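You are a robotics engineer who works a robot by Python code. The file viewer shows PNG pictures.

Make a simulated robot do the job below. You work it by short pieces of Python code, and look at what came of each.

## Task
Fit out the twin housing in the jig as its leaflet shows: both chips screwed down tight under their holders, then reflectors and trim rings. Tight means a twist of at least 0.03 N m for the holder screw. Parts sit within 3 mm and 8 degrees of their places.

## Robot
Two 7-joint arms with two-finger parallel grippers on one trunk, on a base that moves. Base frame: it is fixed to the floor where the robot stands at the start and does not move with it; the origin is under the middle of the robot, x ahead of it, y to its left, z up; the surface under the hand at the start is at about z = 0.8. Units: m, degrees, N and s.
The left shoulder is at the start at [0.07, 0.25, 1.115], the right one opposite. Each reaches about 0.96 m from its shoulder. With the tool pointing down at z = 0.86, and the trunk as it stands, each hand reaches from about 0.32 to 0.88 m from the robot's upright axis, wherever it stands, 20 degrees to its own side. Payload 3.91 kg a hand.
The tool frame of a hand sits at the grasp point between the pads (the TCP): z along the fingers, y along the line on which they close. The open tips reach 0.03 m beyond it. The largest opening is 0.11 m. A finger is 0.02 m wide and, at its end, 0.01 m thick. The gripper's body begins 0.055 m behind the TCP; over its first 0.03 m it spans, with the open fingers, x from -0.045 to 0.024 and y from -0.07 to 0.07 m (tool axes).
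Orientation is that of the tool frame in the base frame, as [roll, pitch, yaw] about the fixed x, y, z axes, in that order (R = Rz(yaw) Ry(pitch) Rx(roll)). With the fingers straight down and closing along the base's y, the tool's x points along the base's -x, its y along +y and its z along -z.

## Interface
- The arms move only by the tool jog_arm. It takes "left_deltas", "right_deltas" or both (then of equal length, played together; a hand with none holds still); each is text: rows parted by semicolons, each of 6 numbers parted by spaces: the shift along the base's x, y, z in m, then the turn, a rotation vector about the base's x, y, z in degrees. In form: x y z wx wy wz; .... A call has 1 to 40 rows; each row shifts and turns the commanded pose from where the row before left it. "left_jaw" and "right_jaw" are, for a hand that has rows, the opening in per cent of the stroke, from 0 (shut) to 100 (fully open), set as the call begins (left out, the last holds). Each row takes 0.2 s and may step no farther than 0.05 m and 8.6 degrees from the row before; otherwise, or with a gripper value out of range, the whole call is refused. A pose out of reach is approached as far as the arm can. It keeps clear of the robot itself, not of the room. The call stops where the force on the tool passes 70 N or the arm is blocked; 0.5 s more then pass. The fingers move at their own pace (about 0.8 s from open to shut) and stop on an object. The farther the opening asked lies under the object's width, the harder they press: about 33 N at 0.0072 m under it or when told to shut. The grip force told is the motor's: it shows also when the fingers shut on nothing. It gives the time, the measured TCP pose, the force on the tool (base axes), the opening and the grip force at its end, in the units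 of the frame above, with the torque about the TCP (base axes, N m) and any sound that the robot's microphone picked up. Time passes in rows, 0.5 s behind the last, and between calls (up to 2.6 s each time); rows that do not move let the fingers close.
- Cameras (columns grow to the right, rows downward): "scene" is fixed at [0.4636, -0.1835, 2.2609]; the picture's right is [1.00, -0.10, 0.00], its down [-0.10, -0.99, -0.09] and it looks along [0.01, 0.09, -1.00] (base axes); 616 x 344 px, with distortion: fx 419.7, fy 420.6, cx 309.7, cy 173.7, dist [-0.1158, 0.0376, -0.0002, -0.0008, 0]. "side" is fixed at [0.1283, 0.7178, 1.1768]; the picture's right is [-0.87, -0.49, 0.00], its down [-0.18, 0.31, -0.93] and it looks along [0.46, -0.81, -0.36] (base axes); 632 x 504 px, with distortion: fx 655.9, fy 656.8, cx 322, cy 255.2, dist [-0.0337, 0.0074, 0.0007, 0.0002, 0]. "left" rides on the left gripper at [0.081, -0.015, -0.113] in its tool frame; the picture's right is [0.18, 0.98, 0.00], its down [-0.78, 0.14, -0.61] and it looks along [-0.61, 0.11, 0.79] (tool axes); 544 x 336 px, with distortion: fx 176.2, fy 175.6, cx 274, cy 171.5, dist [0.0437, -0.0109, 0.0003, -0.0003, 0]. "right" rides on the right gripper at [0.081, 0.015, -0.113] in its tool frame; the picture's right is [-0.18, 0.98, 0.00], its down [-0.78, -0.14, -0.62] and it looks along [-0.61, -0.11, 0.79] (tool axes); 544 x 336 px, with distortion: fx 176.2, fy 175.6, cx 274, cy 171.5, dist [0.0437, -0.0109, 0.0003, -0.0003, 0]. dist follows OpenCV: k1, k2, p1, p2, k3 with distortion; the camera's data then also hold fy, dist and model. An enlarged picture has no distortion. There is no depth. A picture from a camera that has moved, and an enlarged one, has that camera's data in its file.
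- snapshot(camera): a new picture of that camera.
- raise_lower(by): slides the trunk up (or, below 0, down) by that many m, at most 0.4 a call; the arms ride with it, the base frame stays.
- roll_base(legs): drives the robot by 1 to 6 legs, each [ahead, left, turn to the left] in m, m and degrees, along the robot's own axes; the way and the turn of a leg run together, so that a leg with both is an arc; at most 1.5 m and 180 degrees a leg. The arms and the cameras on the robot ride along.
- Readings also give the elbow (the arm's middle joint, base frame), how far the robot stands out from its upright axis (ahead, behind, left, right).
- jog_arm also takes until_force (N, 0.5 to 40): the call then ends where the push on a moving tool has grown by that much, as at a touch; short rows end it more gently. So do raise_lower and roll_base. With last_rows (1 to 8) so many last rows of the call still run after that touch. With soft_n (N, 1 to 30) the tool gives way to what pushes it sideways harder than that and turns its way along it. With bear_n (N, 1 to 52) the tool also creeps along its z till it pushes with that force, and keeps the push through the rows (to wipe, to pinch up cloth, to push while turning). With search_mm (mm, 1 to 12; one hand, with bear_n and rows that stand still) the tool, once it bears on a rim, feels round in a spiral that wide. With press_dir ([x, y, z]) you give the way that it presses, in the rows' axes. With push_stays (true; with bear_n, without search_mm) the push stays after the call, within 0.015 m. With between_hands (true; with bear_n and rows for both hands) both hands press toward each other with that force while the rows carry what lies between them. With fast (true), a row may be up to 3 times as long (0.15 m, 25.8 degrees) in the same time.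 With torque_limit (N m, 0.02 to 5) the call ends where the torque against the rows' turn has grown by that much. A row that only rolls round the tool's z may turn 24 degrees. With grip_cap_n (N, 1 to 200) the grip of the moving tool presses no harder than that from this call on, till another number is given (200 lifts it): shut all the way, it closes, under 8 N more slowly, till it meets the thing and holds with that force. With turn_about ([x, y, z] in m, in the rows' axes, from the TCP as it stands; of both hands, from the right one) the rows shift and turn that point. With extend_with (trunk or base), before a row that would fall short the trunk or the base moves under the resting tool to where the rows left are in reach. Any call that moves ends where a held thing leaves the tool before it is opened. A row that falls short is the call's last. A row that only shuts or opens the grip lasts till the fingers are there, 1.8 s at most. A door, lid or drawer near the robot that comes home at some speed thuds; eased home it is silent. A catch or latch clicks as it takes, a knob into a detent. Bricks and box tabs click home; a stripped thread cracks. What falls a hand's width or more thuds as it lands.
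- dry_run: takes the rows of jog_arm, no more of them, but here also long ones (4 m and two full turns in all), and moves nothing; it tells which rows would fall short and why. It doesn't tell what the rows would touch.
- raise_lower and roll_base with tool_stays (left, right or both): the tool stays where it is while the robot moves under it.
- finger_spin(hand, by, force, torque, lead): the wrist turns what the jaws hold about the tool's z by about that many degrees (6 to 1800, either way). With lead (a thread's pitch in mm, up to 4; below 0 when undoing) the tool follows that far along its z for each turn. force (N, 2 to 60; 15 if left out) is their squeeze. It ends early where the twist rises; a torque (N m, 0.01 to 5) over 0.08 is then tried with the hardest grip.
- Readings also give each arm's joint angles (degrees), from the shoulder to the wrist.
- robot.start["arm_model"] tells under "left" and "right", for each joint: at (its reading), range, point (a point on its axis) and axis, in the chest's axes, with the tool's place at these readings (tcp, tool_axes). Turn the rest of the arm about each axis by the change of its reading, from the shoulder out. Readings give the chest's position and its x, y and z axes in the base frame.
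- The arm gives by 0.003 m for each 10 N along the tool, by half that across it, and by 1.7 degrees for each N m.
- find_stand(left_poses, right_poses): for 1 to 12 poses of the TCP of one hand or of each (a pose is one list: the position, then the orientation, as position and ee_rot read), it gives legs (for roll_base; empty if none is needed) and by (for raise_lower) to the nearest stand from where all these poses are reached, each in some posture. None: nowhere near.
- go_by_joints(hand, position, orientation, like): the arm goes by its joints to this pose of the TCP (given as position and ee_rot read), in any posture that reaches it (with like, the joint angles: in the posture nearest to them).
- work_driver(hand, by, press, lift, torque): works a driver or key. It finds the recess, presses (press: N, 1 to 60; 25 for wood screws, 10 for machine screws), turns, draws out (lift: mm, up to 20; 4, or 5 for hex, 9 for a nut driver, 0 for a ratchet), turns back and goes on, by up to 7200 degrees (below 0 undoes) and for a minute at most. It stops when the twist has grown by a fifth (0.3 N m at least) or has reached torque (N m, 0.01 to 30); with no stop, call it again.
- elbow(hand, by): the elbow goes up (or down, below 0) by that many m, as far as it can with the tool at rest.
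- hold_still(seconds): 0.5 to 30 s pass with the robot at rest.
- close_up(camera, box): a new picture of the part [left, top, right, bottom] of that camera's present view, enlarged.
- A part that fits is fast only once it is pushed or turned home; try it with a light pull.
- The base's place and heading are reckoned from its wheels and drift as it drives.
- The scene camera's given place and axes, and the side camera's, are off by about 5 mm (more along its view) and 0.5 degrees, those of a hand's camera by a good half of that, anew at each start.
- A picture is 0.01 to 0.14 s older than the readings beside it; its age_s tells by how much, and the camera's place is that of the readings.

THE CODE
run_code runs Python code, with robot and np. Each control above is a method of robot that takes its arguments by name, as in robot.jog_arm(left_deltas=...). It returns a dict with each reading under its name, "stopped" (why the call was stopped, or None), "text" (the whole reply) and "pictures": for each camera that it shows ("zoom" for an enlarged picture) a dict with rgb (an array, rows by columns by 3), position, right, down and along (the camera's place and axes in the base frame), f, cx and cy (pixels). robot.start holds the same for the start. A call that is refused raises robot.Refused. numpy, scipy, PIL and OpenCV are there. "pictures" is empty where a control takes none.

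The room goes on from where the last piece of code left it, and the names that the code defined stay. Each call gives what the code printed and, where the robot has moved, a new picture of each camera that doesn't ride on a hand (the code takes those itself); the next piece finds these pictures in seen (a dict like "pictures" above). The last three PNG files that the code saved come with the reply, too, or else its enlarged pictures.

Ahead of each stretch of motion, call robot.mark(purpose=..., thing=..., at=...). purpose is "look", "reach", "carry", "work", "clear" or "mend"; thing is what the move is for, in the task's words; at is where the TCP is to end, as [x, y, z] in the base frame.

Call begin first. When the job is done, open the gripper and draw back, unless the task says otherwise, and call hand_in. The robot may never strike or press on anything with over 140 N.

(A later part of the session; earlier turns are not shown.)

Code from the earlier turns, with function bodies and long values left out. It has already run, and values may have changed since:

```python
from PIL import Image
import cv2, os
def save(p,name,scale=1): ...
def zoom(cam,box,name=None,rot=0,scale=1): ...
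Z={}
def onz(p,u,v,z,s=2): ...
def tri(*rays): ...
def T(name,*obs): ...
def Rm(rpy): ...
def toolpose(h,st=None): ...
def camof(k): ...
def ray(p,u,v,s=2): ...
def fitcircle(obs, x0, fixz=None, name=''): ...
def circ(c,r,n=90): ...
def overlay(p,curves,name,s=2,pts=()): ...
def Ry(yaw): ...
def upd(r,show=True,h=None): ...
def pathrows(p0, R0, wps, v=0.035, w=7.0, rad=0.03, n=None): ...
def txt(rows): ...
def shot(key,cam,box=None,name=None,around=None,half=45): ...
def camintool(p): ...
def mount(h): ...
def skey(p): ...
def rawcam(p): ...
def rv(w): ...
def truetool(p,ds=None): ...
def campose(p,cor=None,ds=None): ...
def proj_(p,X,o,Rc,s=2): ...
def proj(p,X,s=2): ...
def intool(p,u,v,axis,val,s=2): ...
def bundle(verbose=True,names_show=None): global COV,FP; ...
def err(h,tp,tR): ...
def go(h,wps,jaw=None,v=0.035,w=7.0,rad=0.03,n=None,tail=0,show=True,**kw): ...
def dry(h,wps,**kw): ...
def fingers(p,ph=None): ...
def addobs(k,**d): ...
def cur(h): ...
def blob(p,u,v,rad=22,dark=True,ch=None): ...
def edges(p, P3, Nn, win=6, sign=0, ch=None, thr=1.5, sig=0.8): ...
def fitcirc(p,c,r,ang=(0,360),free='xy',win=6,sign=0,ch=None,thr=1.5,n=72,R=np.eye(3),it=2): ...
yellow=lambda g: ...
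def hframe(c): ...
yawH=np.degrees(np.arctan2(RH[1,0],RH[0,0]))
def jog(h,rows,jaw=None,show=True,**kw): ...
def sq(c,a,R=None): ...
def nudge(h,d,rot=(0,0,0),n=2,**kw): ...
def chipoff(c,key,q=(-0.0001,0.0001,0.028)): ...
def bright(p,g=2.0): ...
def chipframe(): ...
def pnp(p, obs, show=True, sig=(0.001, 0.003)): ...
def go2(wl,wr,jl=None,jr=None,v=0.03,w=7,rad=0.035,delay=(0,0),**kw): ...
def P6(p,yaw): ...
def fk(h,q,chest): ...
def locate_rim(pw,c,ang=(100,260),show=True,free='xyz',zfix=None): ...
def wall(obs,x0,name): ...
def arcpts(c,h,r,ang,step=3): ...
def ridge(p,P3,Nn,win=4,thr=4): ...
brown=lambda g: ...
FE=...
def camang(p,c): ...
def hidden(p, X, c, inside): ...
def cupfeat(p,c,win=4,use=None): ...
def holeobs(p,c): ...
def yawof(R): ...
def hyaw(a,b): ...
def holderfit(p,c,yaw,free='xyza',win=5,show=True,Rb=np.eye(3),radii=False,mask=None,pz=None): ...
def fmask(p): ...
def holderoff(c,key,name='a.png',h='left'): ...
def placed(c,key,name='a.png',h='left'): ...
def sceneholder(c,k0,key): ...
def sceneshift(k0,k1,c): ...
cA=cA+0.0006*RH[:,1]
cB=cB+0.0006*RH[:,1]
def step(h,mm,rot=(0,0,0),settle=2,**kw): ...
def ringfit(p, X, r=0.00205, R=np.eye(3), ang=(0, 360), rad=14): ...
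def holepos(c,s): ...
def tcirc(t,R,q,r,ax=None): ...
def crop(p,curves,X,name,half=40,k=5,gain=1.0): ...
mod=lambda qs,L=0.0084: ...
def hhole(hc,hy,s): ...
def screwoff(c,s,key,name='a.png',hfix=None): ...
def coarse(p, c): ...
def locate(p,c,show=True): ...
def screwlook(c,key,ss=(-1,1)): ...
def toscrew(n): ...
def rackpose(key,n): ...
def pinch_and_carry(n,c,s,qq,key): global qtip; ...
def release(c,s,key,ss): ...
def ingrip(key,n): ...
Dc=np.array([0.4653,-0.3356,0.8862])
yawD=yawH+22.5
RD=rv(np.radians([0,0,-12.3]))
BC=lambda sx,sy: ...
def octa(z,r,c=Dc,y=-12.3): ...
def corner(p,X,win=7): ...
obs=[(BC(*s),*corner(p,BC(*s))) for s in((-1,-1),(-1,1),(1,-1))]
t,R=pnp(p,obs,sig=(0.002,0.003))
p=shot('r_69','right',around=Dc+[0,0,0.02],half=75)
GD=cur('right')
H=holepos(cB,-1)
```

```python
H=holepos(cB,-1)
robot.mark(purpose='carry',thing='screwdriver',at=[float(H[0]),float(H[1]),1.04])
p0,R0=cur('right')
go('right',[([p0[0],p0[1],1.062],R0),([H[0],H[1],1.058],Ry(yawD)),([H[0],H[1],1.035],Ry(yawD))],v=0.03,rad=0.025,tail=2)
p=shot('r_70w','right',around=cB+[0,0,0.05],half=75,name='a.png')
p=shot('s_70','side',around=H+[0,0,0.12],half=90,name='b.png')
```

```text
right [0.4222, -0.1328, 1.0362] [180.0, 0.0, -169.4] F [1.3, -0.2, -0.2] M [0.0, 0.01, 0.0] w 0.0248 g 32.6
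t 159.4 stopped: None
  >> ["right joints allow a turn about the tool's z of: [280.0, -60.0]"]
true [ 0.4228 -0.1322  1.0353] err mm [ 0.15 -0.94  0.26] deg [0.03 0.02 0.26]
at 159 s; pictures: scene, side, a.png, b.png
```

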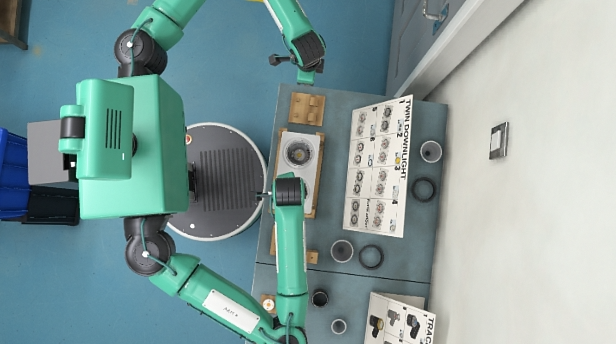

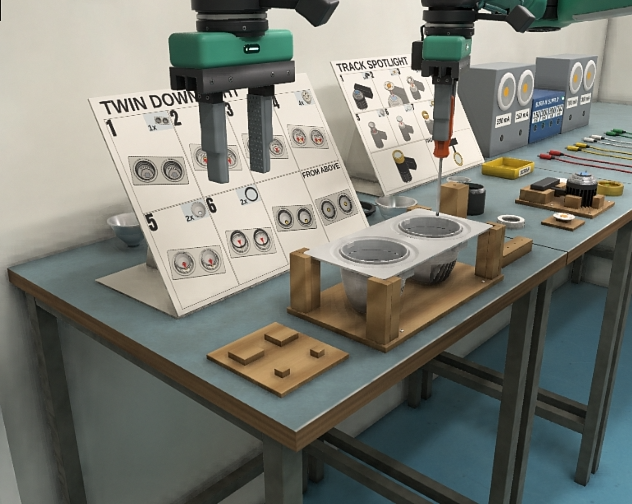

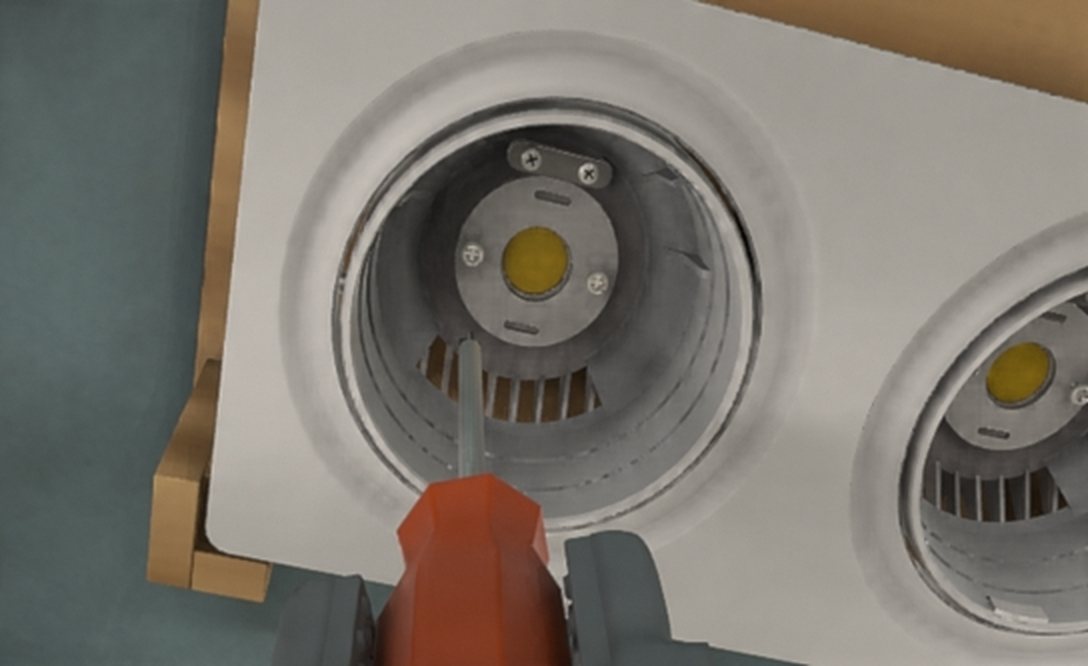

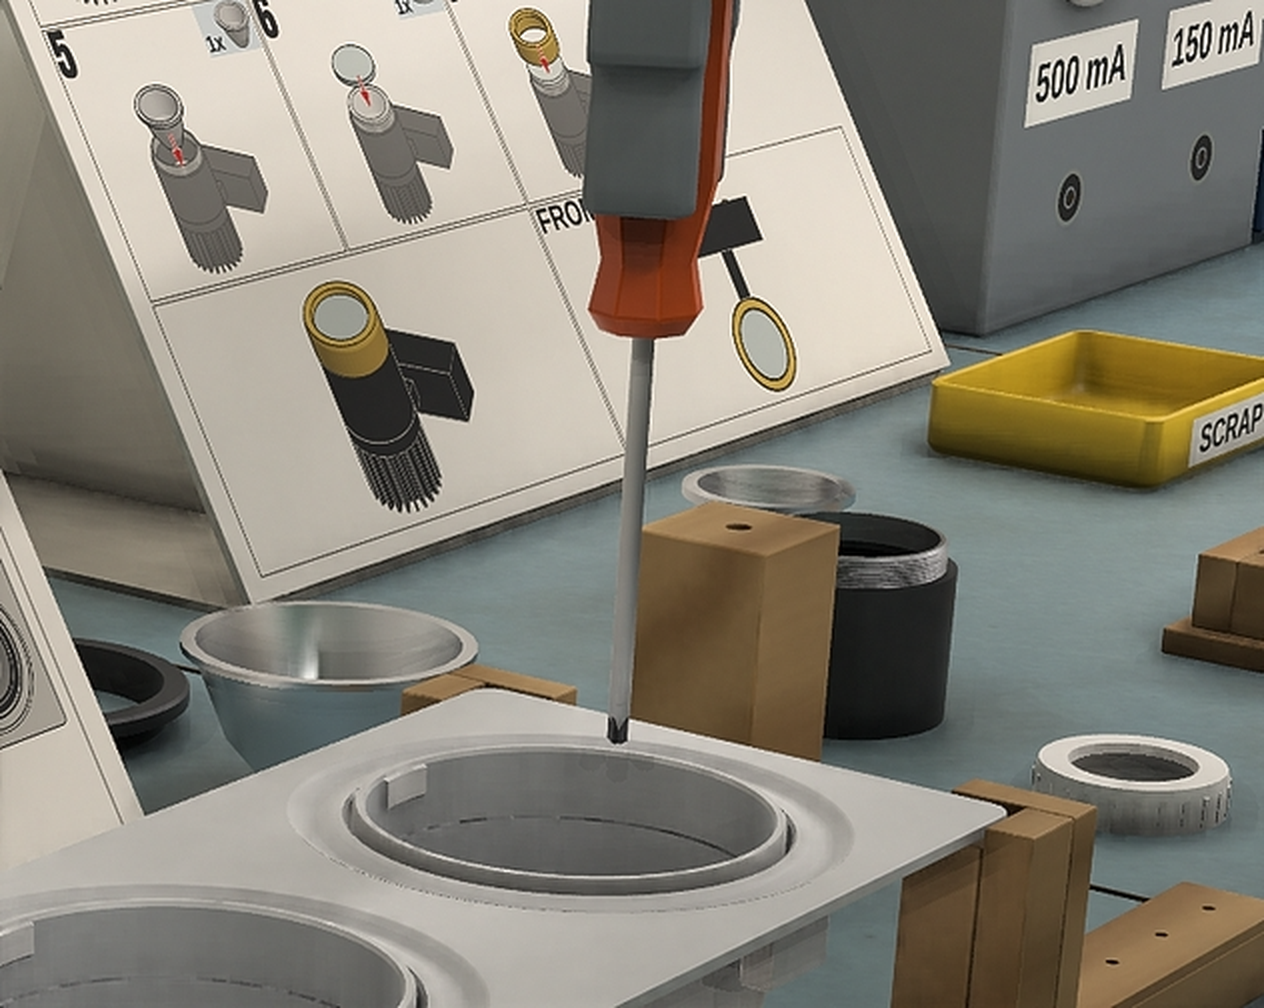

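```python
pw=Z['r_70w']; p=shot('r_70','right',around=H+[0,0,0.06],half=24,name='a.png')
t,R=locate([pw],cB)
ps=shot('s_70z','side',around=t+R@[0,0,0.135],half=20,name='b.png')
print(t,R)
for L in(0.13,0.135,0.14): print(proj(p,t+R@[0,0,L]),proj(ps,t+R@[0,0,L]))
ph=shot('s_70h','side',around=Dc,half=20,name='c.png'); print(proj(ph,Dc))
```

```text
locate [-1.2 -0.4 -0. ] [ 0.01 -0.18  0.  ] n 238 med 0.39
[ 0.4221 -0.1319  1.0352] [[-0.983  -0.1836  0.0021]
 [-0.1836  0.983   0.0015]
 [-0.0024  0.0011 -1.    ]]
[540.2609 438.3145] [616.5193 372.5204]
[539.9475 411.1705] [609.1893 478.0323]
[539.6438 384.8647] [601.8878 583.1354]
[617.8308 482.7201]
at 159 s; pictures: a.png, b.png, c.png
```

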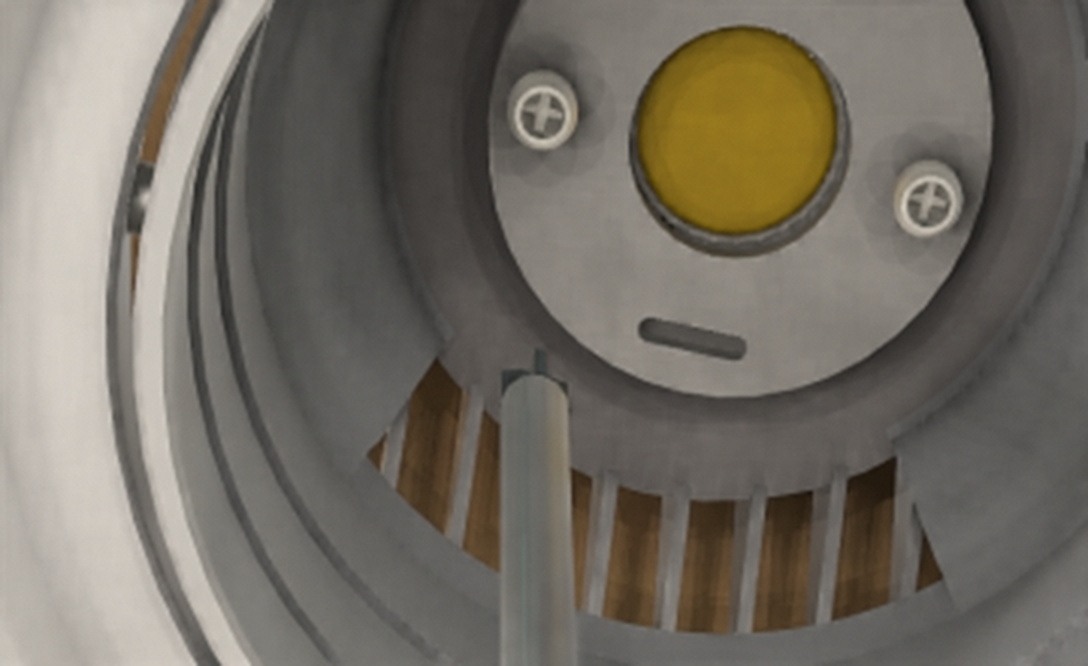

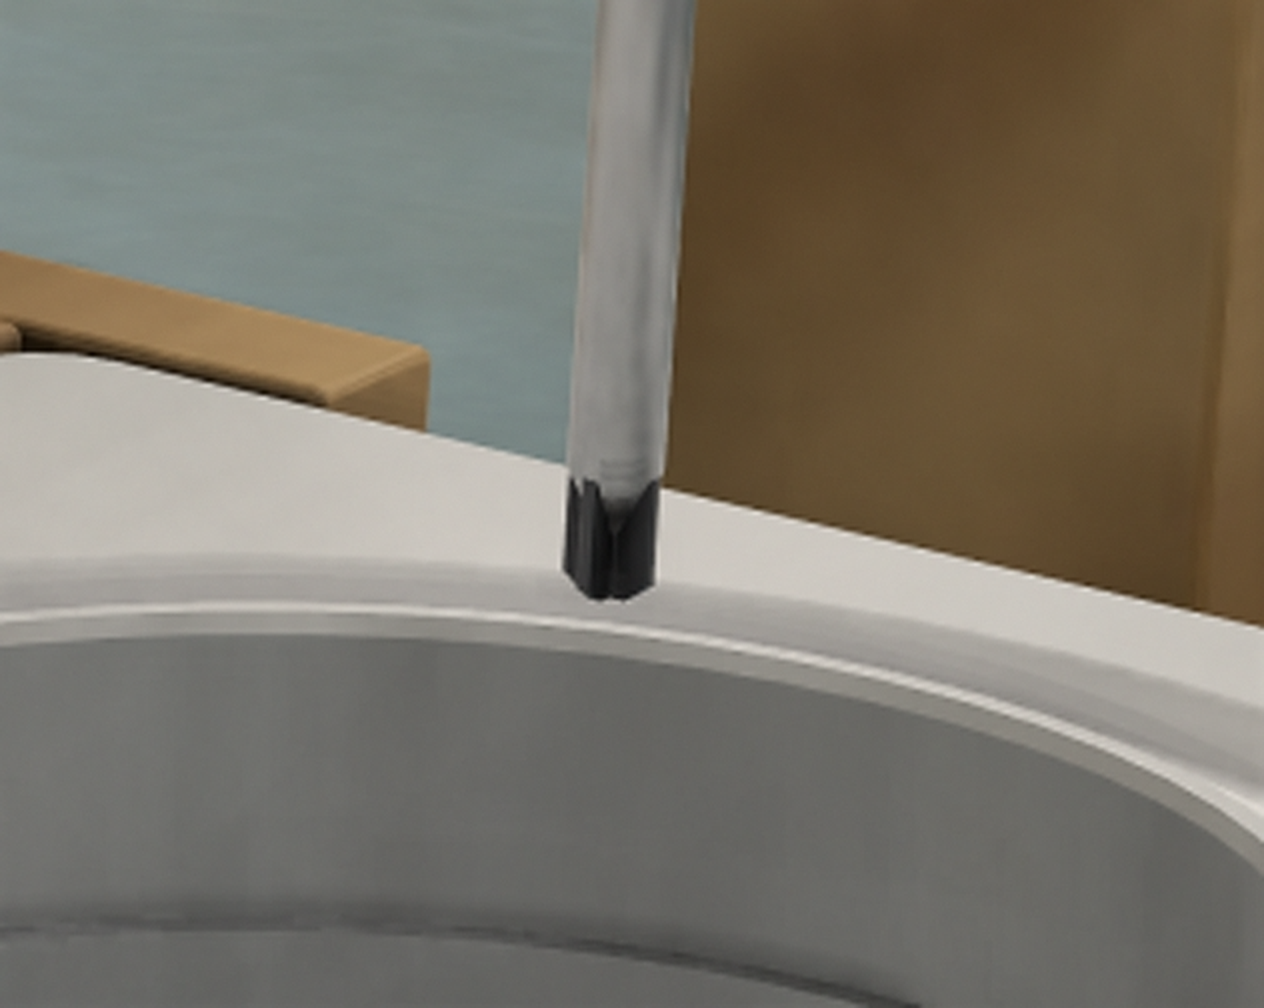

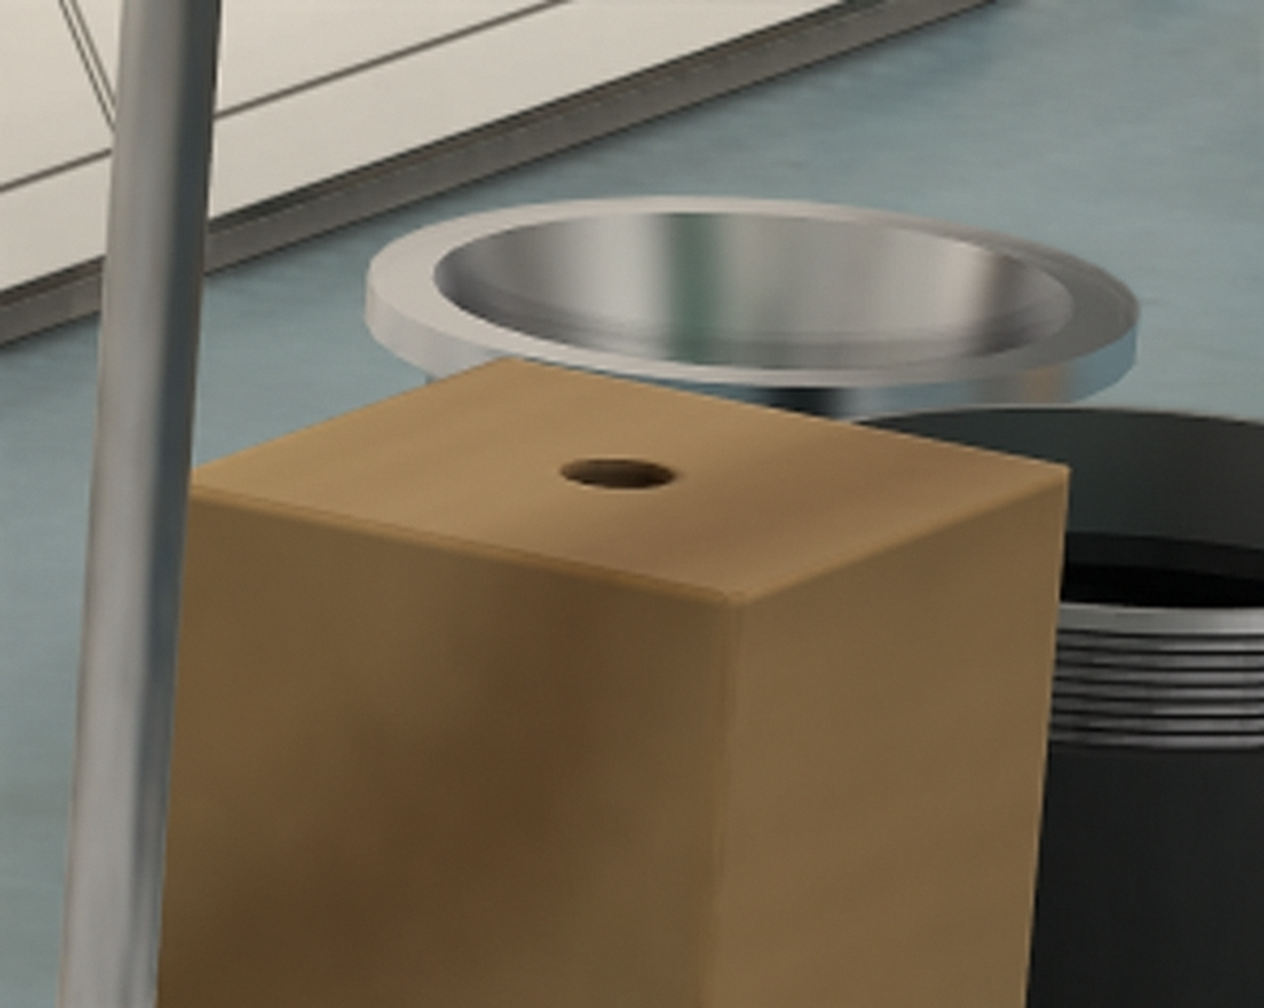

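```python
X=T('shoulder',('r_70',535.6,377),('s_70z',608,577))
t,R=truetool(Z['r_70']); q=R.T@(X-t); print(q*1000)
TIP=q+[0,0,0.001]; print('TIP',TIP*1000)
def overscrew(c,s,h=0.005,yaw=None):
    Rr=Ry(yawD if yaw is None else yaw); return holepos(c,s)+[0,0,0.0081+h]-Rr@TIP,Rr
def tiplook(c,s,key,hs=0.0081):
    pw=shot(key+'w','right',around=c+[0,0,0.04],half=70); p=shot(key,'right',around=holepos(c,s)+[0,0,0.012],half=20)
    t,R=locate([pw],c); tip=t+R@TIP; X=holepos(c,s)+[0,0,hs]
    print('tip-head mm',np.round((tip-X)*1000,2),'tilt',np.round(np.degrees(R[:2,2]),2))
    overlay(bright(p,1.3),[circ(X,.00205),circ(t+R@(TIP-[0,0,.001]),.0022),[t+R@(TIP-[0,0,.03]),tip]],'a.png'); return tip-X
tg=overscrew(cB,-1,0.006)
robot.mark(purpose='reach',thing='holder screw',at=[float(x) for x in tg[0]])
go('right',[tg],v=0.02,tail=2)
e=tiplook(cB,-1,'r_71')
```

```text
shoulder [ 0.422  -0.1319  0.8954] [0.2 0.2]
[  0.4168  -0.1491 139.783 ]
TIP [  0.4168  -0.1491 140.783 ]
right [0.4224, -0.1312, 0.9796] [-180.0, -0.1, -170.0] F [-0.2, -0.1, -0.2] M [-0.01, -0.04, -0.01] w 0.0248 g 33.1
t 160.9 stopped: None
  >> ["right joints allow a turn about the tool's z of: [280.0, -70.0]"]
true [ 0.4229 -0.131   0.9787] err mm [-0.15 -0.03 -1.1 ] deg [ 0.    0.12 -0.32]
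locate [-1.1  0.1 -0.7] [ 0.1  -0.18  0.  ] n 208 med 0.32
tip-head mm [-0.86  0.34  4.22] tilt [0.02 0.14]
at 161 s; pictures: scene, side, a.png
```

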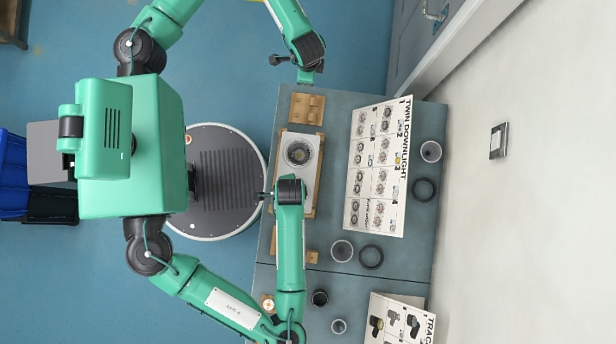

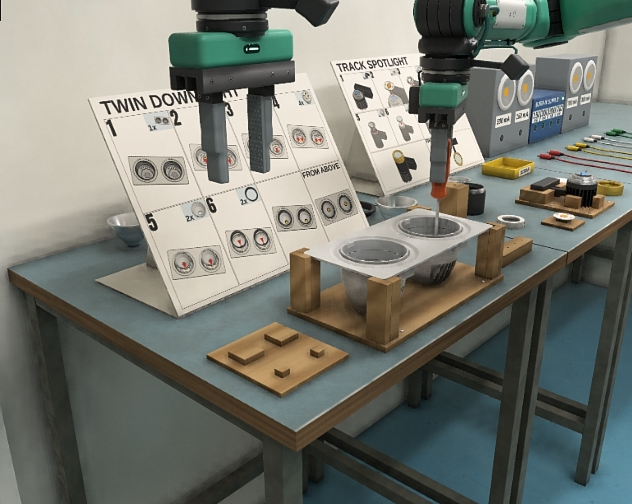

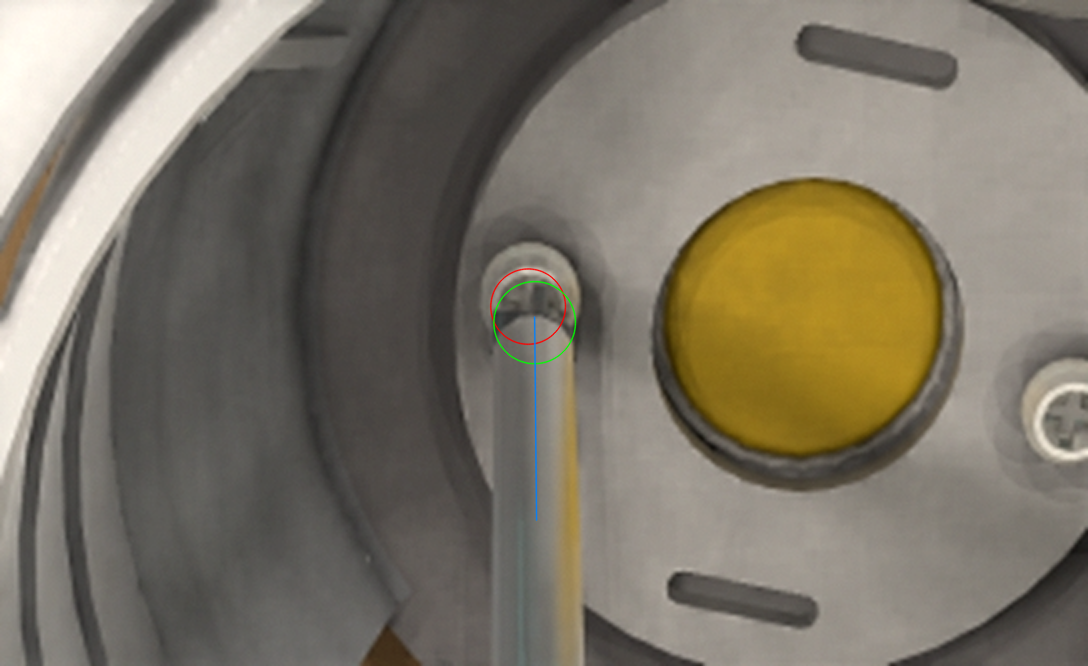

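```python
robot.mark(purpose='work',thing='holder screw',at=[float(x) for x in overscrew(cB,-1,-0.003)[0]])
r=upd(robot.work_driver(hand='right',by=2400,press=10,lift=4,torque=0.1),h='right')
print(r['text'])
pw=shot('r_72w','right',around=cB+[0,0,0.04],half=70,name='a.png'); p=shot('r_72','right',around=holepos(cB,-1)+[0,0,0.012],half=24,name='b.png')
```

```text
right [0.4257, -0.1311, 0.9787] [179.8, -0.1, -57.5] F [-0.3, 0.0, -0.9] M [-0.01, 0.0, -0.01] w 0.0248 g 32.7
t 236.9 stopped: None
  >> ['turned: 81.0']
time_s: 236.9
left_position: [0.5004, 0.2217, 1.0512]
left_ee_rot: [-179.7, -0.3, 167.7]
left_force: [0.0, -1.5, -0.4]
left_moment: [-0.04, -0.02, 0.0]
left_grip_width: 0.0422
left_grasp_force: 0.1
left_joint angles: [91.0, 52.2, -92.2, 118.5, -89.8, 88.3, -125.9]
left_elbow: [0.3307, 0.5541, 1.2526]
right_position: [0.4257, -0.1311, 0.9787]
right_ee_rot: [179.8, -0.1, -57.5]
right_force: [-0.3, 0.0, -0.9]
right_moment: [-0.01, 0.0, -0.01]
right_grip_width: 0.0248
right_grasp_force: 32.7
right_joint angles: [52.8, 36.4, -62.7, 127.0, -112.6, 109.3, 137.1]
right_elbow: [0.3391, -0.4722, 1.0558]
trunk travel left (down, up): [-0.685, 0.255]
robot x, y, heading: [0.0003, -0.0052, 0.0]
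stands out: [0.554, 0.29, 0.624, 0.554]
chest position: [0.004, -0.0001, 1.2497]
chest axes: [[1.0, 0.0, -0.0036], [0.0, 1.0, -0.0004], [0.0036, 0.0004, 1.0]]
turned: 81.0
at 237 s; pictures: scene, side, a.png, b.png
```

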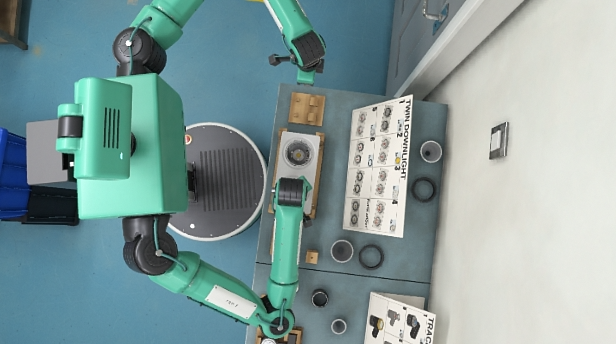

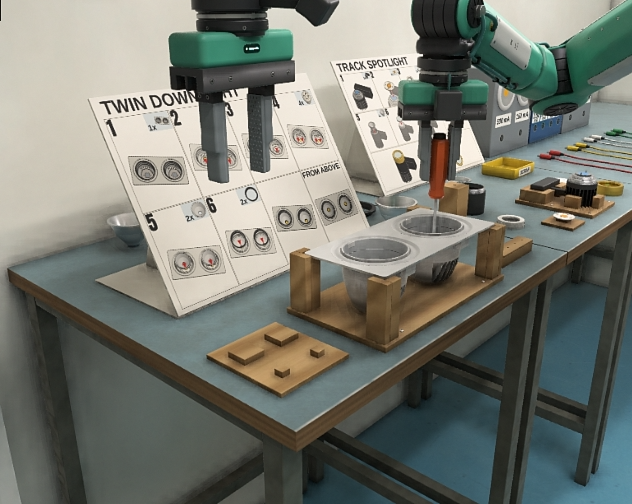

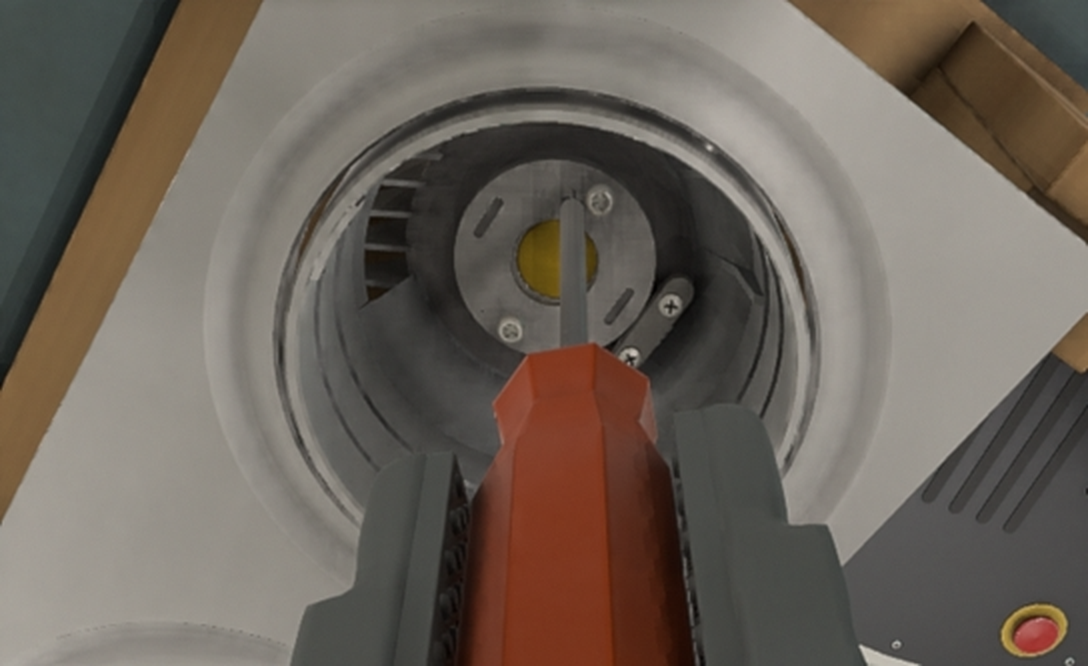

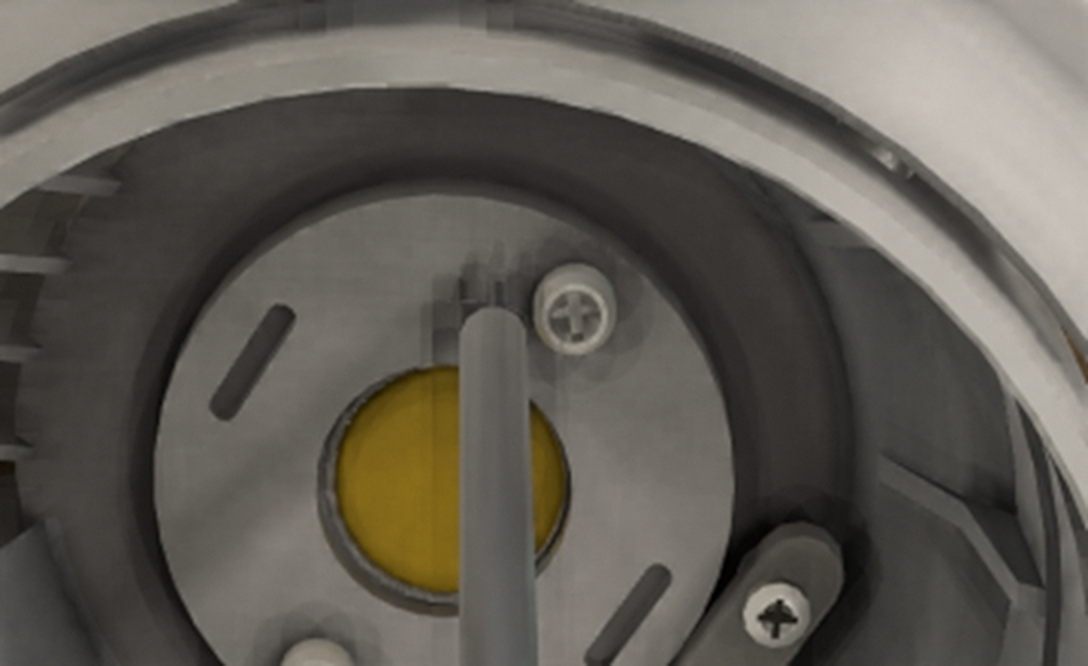

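```python
print({k:robot.start[k] for k in robot.start if 'robot' in k or 'chest' in k})
pw=Z['r_72w']; p=Z['r_72']
t,R=locate([pw],cB); print(t,yawof(R))
tip=t+R@TIP; print('tip-head',np.round((tip-holepos(cB,-1)-[0,0,.0081])*1000,2))
overlay(bright(pw,1.2),[circ(cB+[0,0,FE[n][0]],FE[n][1]) for n in FE]+[circ(holepos(cB,s)+[0,0,.0081],.00205) for s in(-1,1)]+[[t+R@(TIP-[0,0,.03]),tip]],'a.png')
overlay(bright(p,1.3),[circ(holepos(cB,-1)+[0,0,.0081],.00205),circ(t+R@(TIP-[0,0,.001]),.0022),[t+R@(TIP-[0,0,.03]),tip]],'b.png')
ps=shot('s_72','side',around=cB+[0,0,0.1],half=70); overlay(ps,[circ(cB+[0,0,.0591],.043),circ(cA+[0,0,.0591],.043),[t,tip]],'c.png')
```

```text
{'robot x, y, heading': [0.0003, -0.0052, 0.0], 'chest position': [0.005, -0.0006, 1.1158], 'chest axes': [[1.0, 0.0, -0.0038], [0.0, 1.0, 0.0001], [0.0038, -0.0001, 1.0]]}
locate [ 0.8  0.4 -3. ] [ 0.11 -0.17 -0.  ] n 135 med 0.62
[ 0.4263 -0.1303  0.9762] 122.43323187585221
tip-head [4.21 0.92 2.39]
at 237 s; pictures: a.png, b.png, c.png
```

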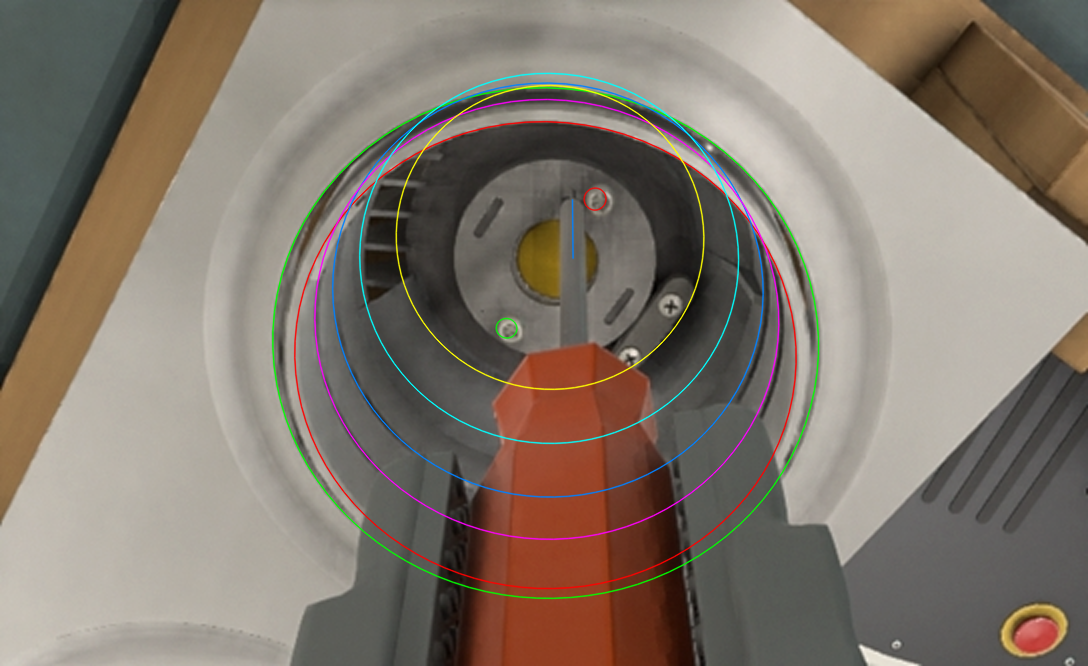

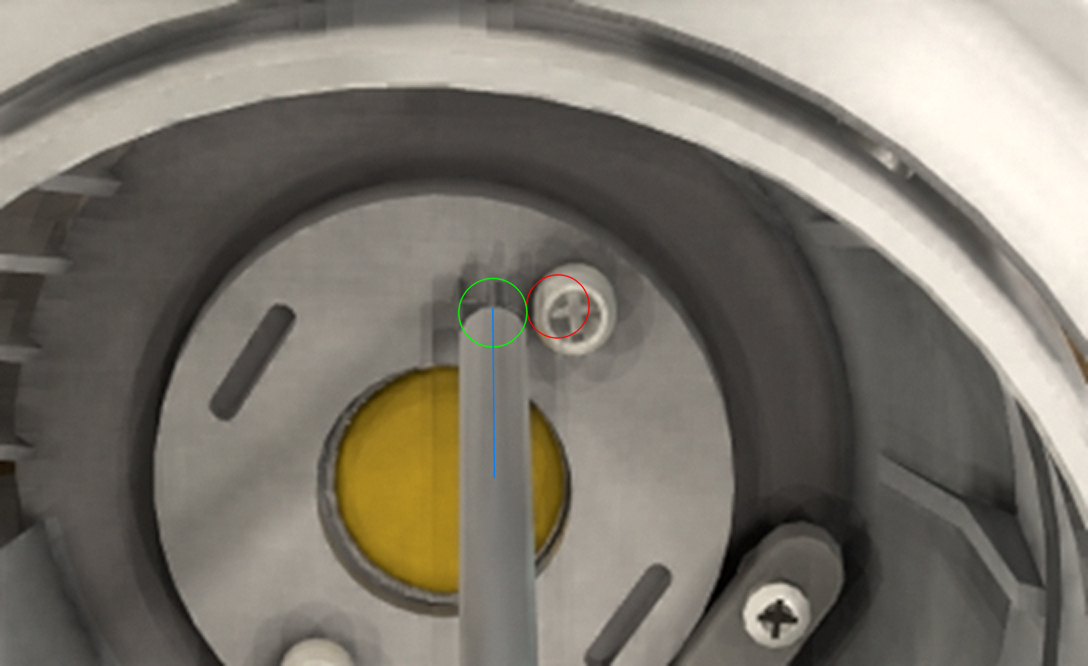

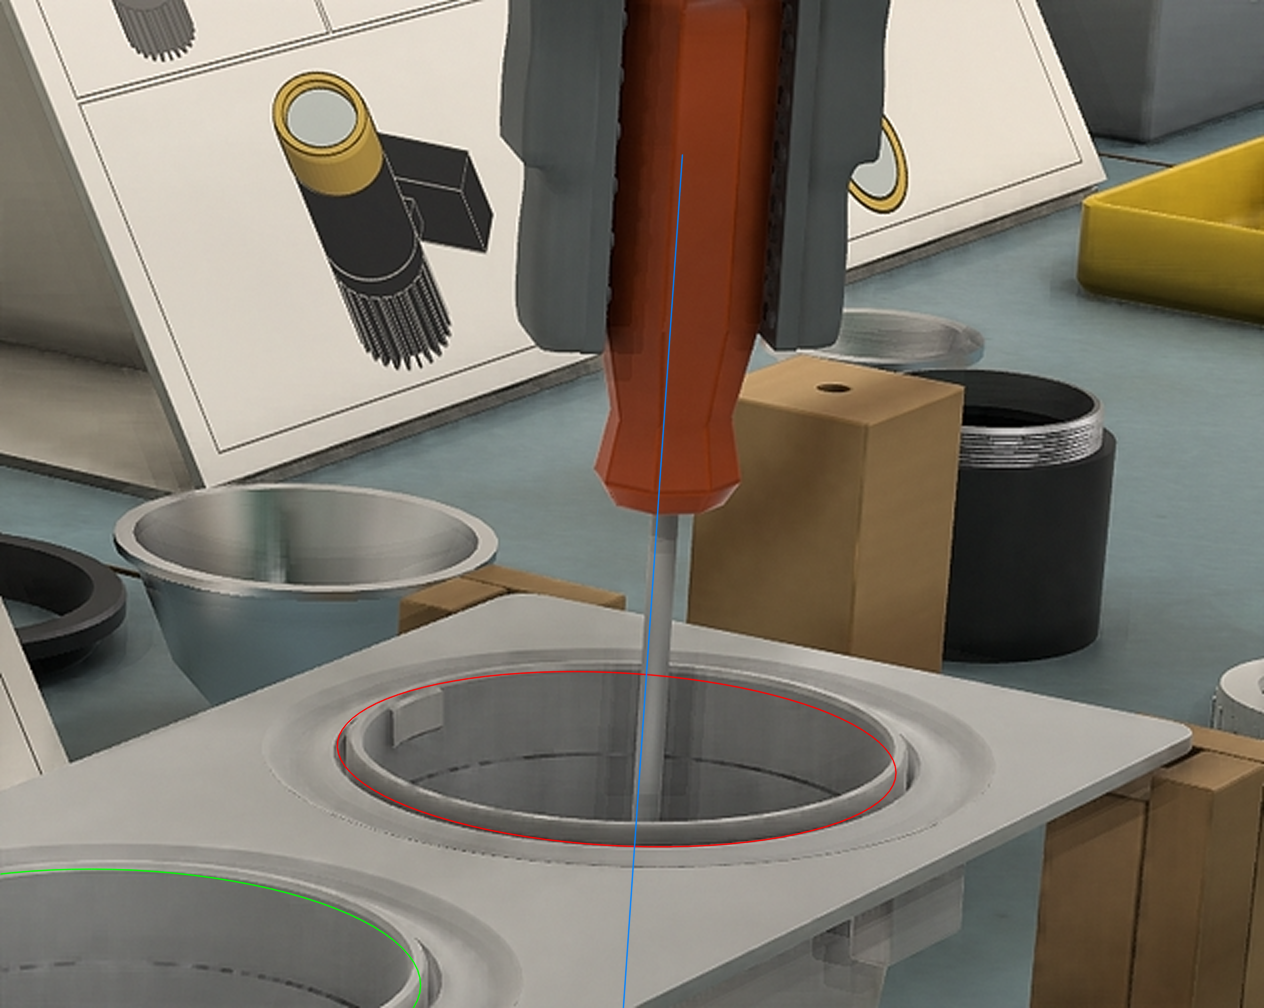

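```python
p=shot('s_73','side',box=[270,190,520,370],name='a.png')
save(Z['s_hous'],'b.png',2)
p=shot('l_73','left',around=(cA+cB)/2+[0,0,0.04],half=70,name='c.png')
```

```text
at 237 s; pictures: a.png, b.png, c.png
```

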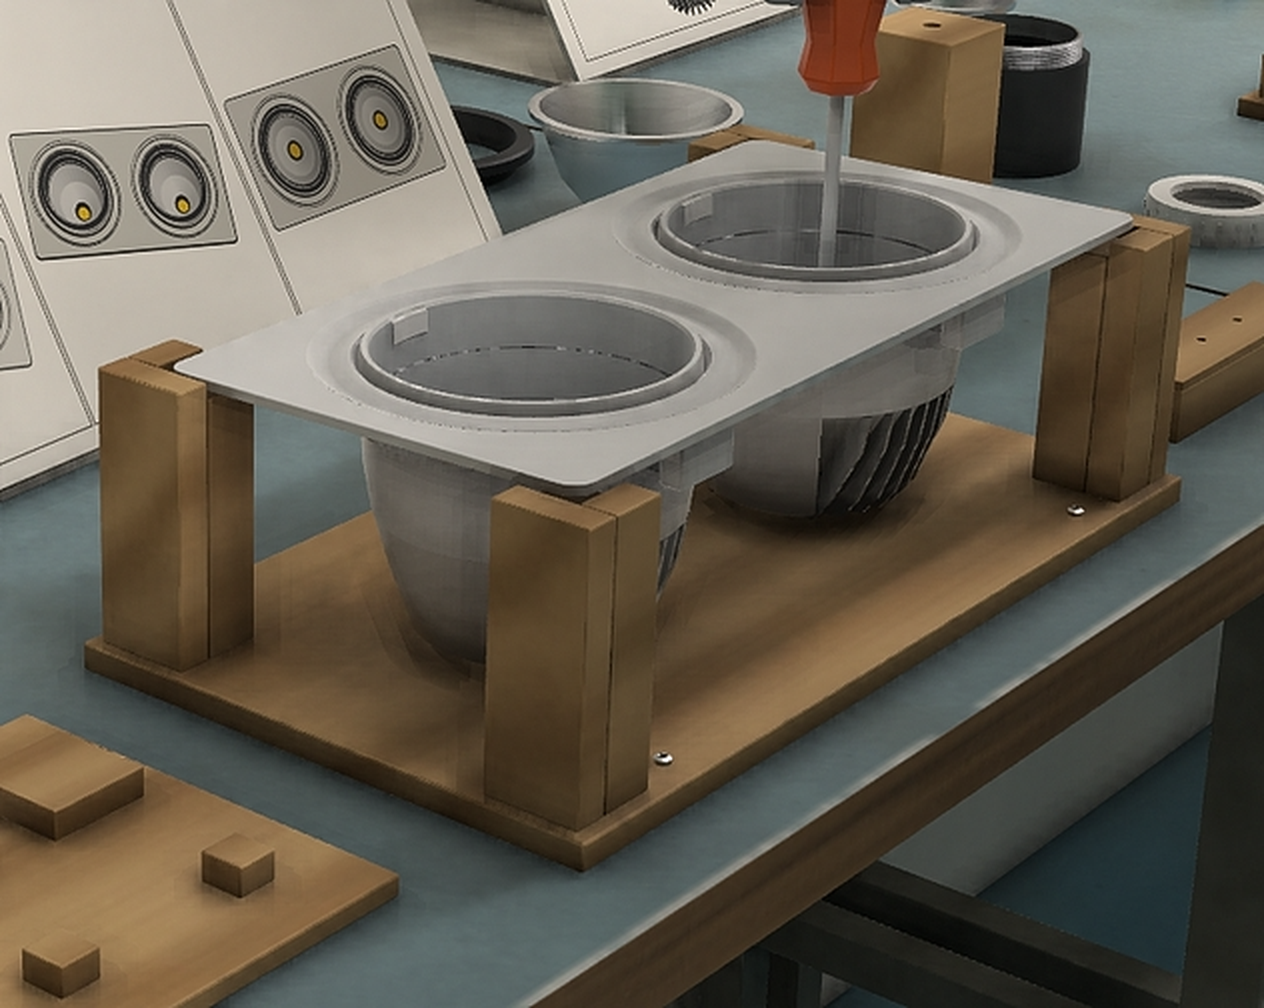

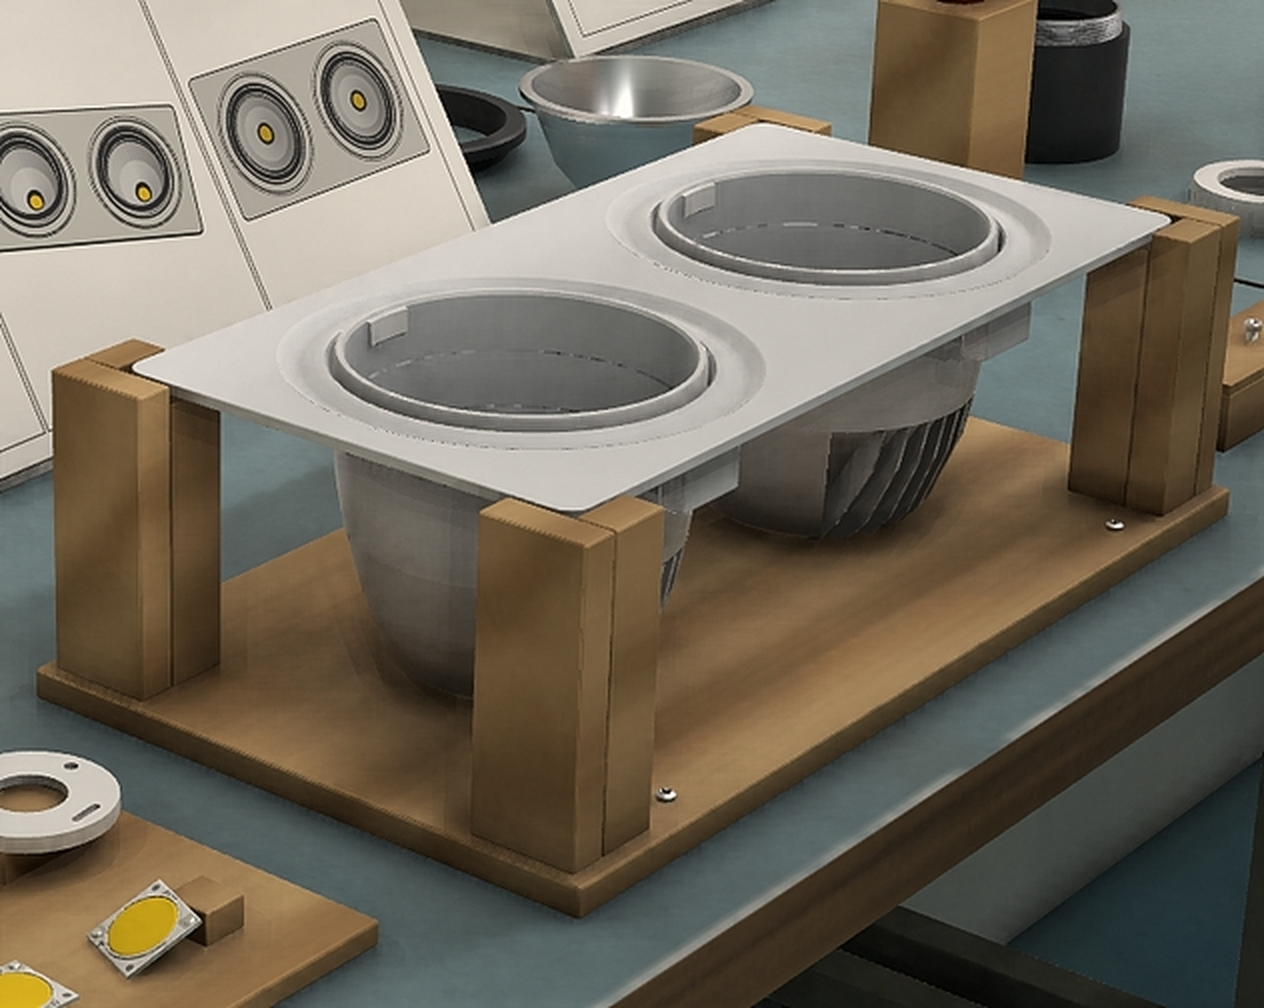

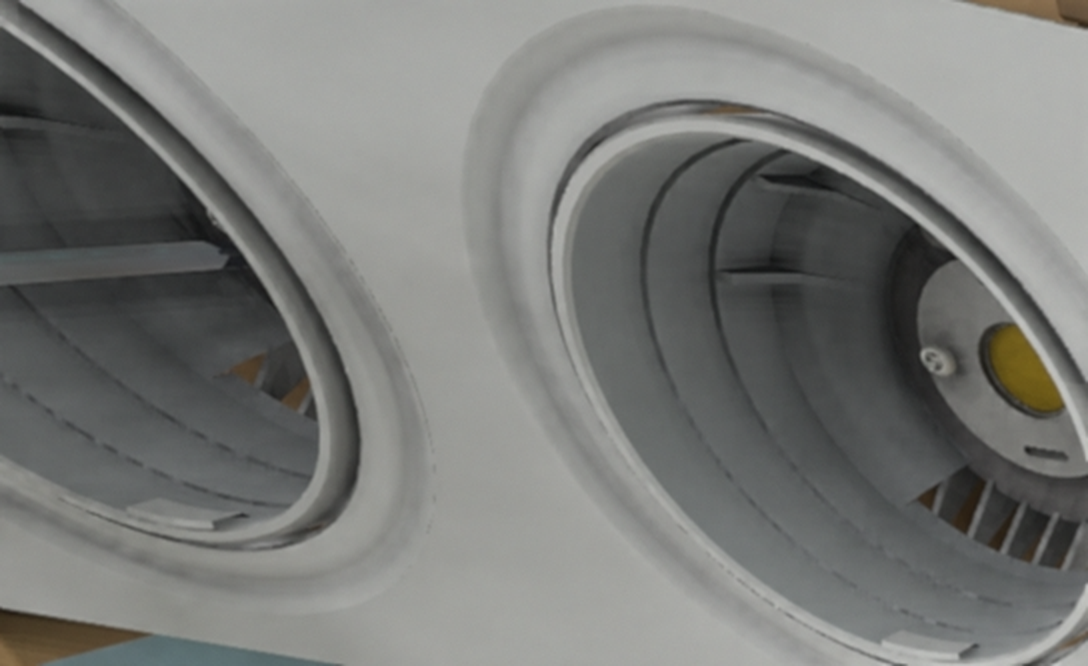

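```python
def warp_to(pa,pb):
    # pa resampled into pb's view (same fixed camera)
    H_,W_=pb['rgb'].shape[:2]; vv,uu=np.mgrid[:H_,:W_]
    o,Rb=campose(pb); d=np.stack([(uu+.5-pb['cx'])/pb['f'],(vv+.5-pb['cy'])/pb['f'],np.ones_like(uu,float)],-1)
    return d
print(FE)
```

```text
{'rim': [np.float64(0.05912873461620165), np.float64(0.041044497167737844)], 'groove': [np.float64(0.056425801179778225), np.float64(0.04505025208163505)], 'l1': [np.float64(0.029659788833801416), np.float64(0.03892644420649026)], 'l2': [np.float64(0.04369669226524863), np.float64(0.04005771388243155)], 'v0': [np.float64(-0.0013956190213359272), np.float64(0.030621804429974777)], 'v1': [np.float64(0.012401321798641233), np.float64(0.036164508398243624)]}
at 237 s; pictures: none, as the robot has not moved
```

```python
def warp_to(pa,pb):
    H_,W_=pb['rgb'].shape[:2]; vv,uu=np.mgrid[:H_,:W_]
    o,Rb=campose(pb); d=np.stack([(uu-pb['cx'])/pb['f'],(vv-pb['cy'])/pb.get('fy',pb['f']),np.ones_like(uu,float)],-1).reshape(-1,3)@Rb.T
    uv=(proj(pa,o+d,1)-.5).reshape(H_,W_,2).astype(np.float32)
    return cv2.remap(pa['rgb'],uv[...,0],uv[...,1],cv2.INTER_CUBIC)
def ana(pa,pb,name):
    a=warp_to(pa,pb).mean(2); b=pb['rgb'].mean(2)
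    im=np.stack([b,a,a],-1).astype(np.uint8); Image.fromarray(cv2.resize(im,None,fx=2,fy=2,interpolation=cv2.INTER_CUBIC)).save(name)
ana(Z['s_hous'],Z['s_73'],'a.png'); ana(Z['s_70'],Z['s_72'],'b.png')
p=shot('scene_h73','scene',around=(cA+cB)/2+[0,0.03,0],half=60); ana(Z['scene_h67'],p,'c.png')
```

```text
at 237 s; pictures: a.png, b.png, c.png
```

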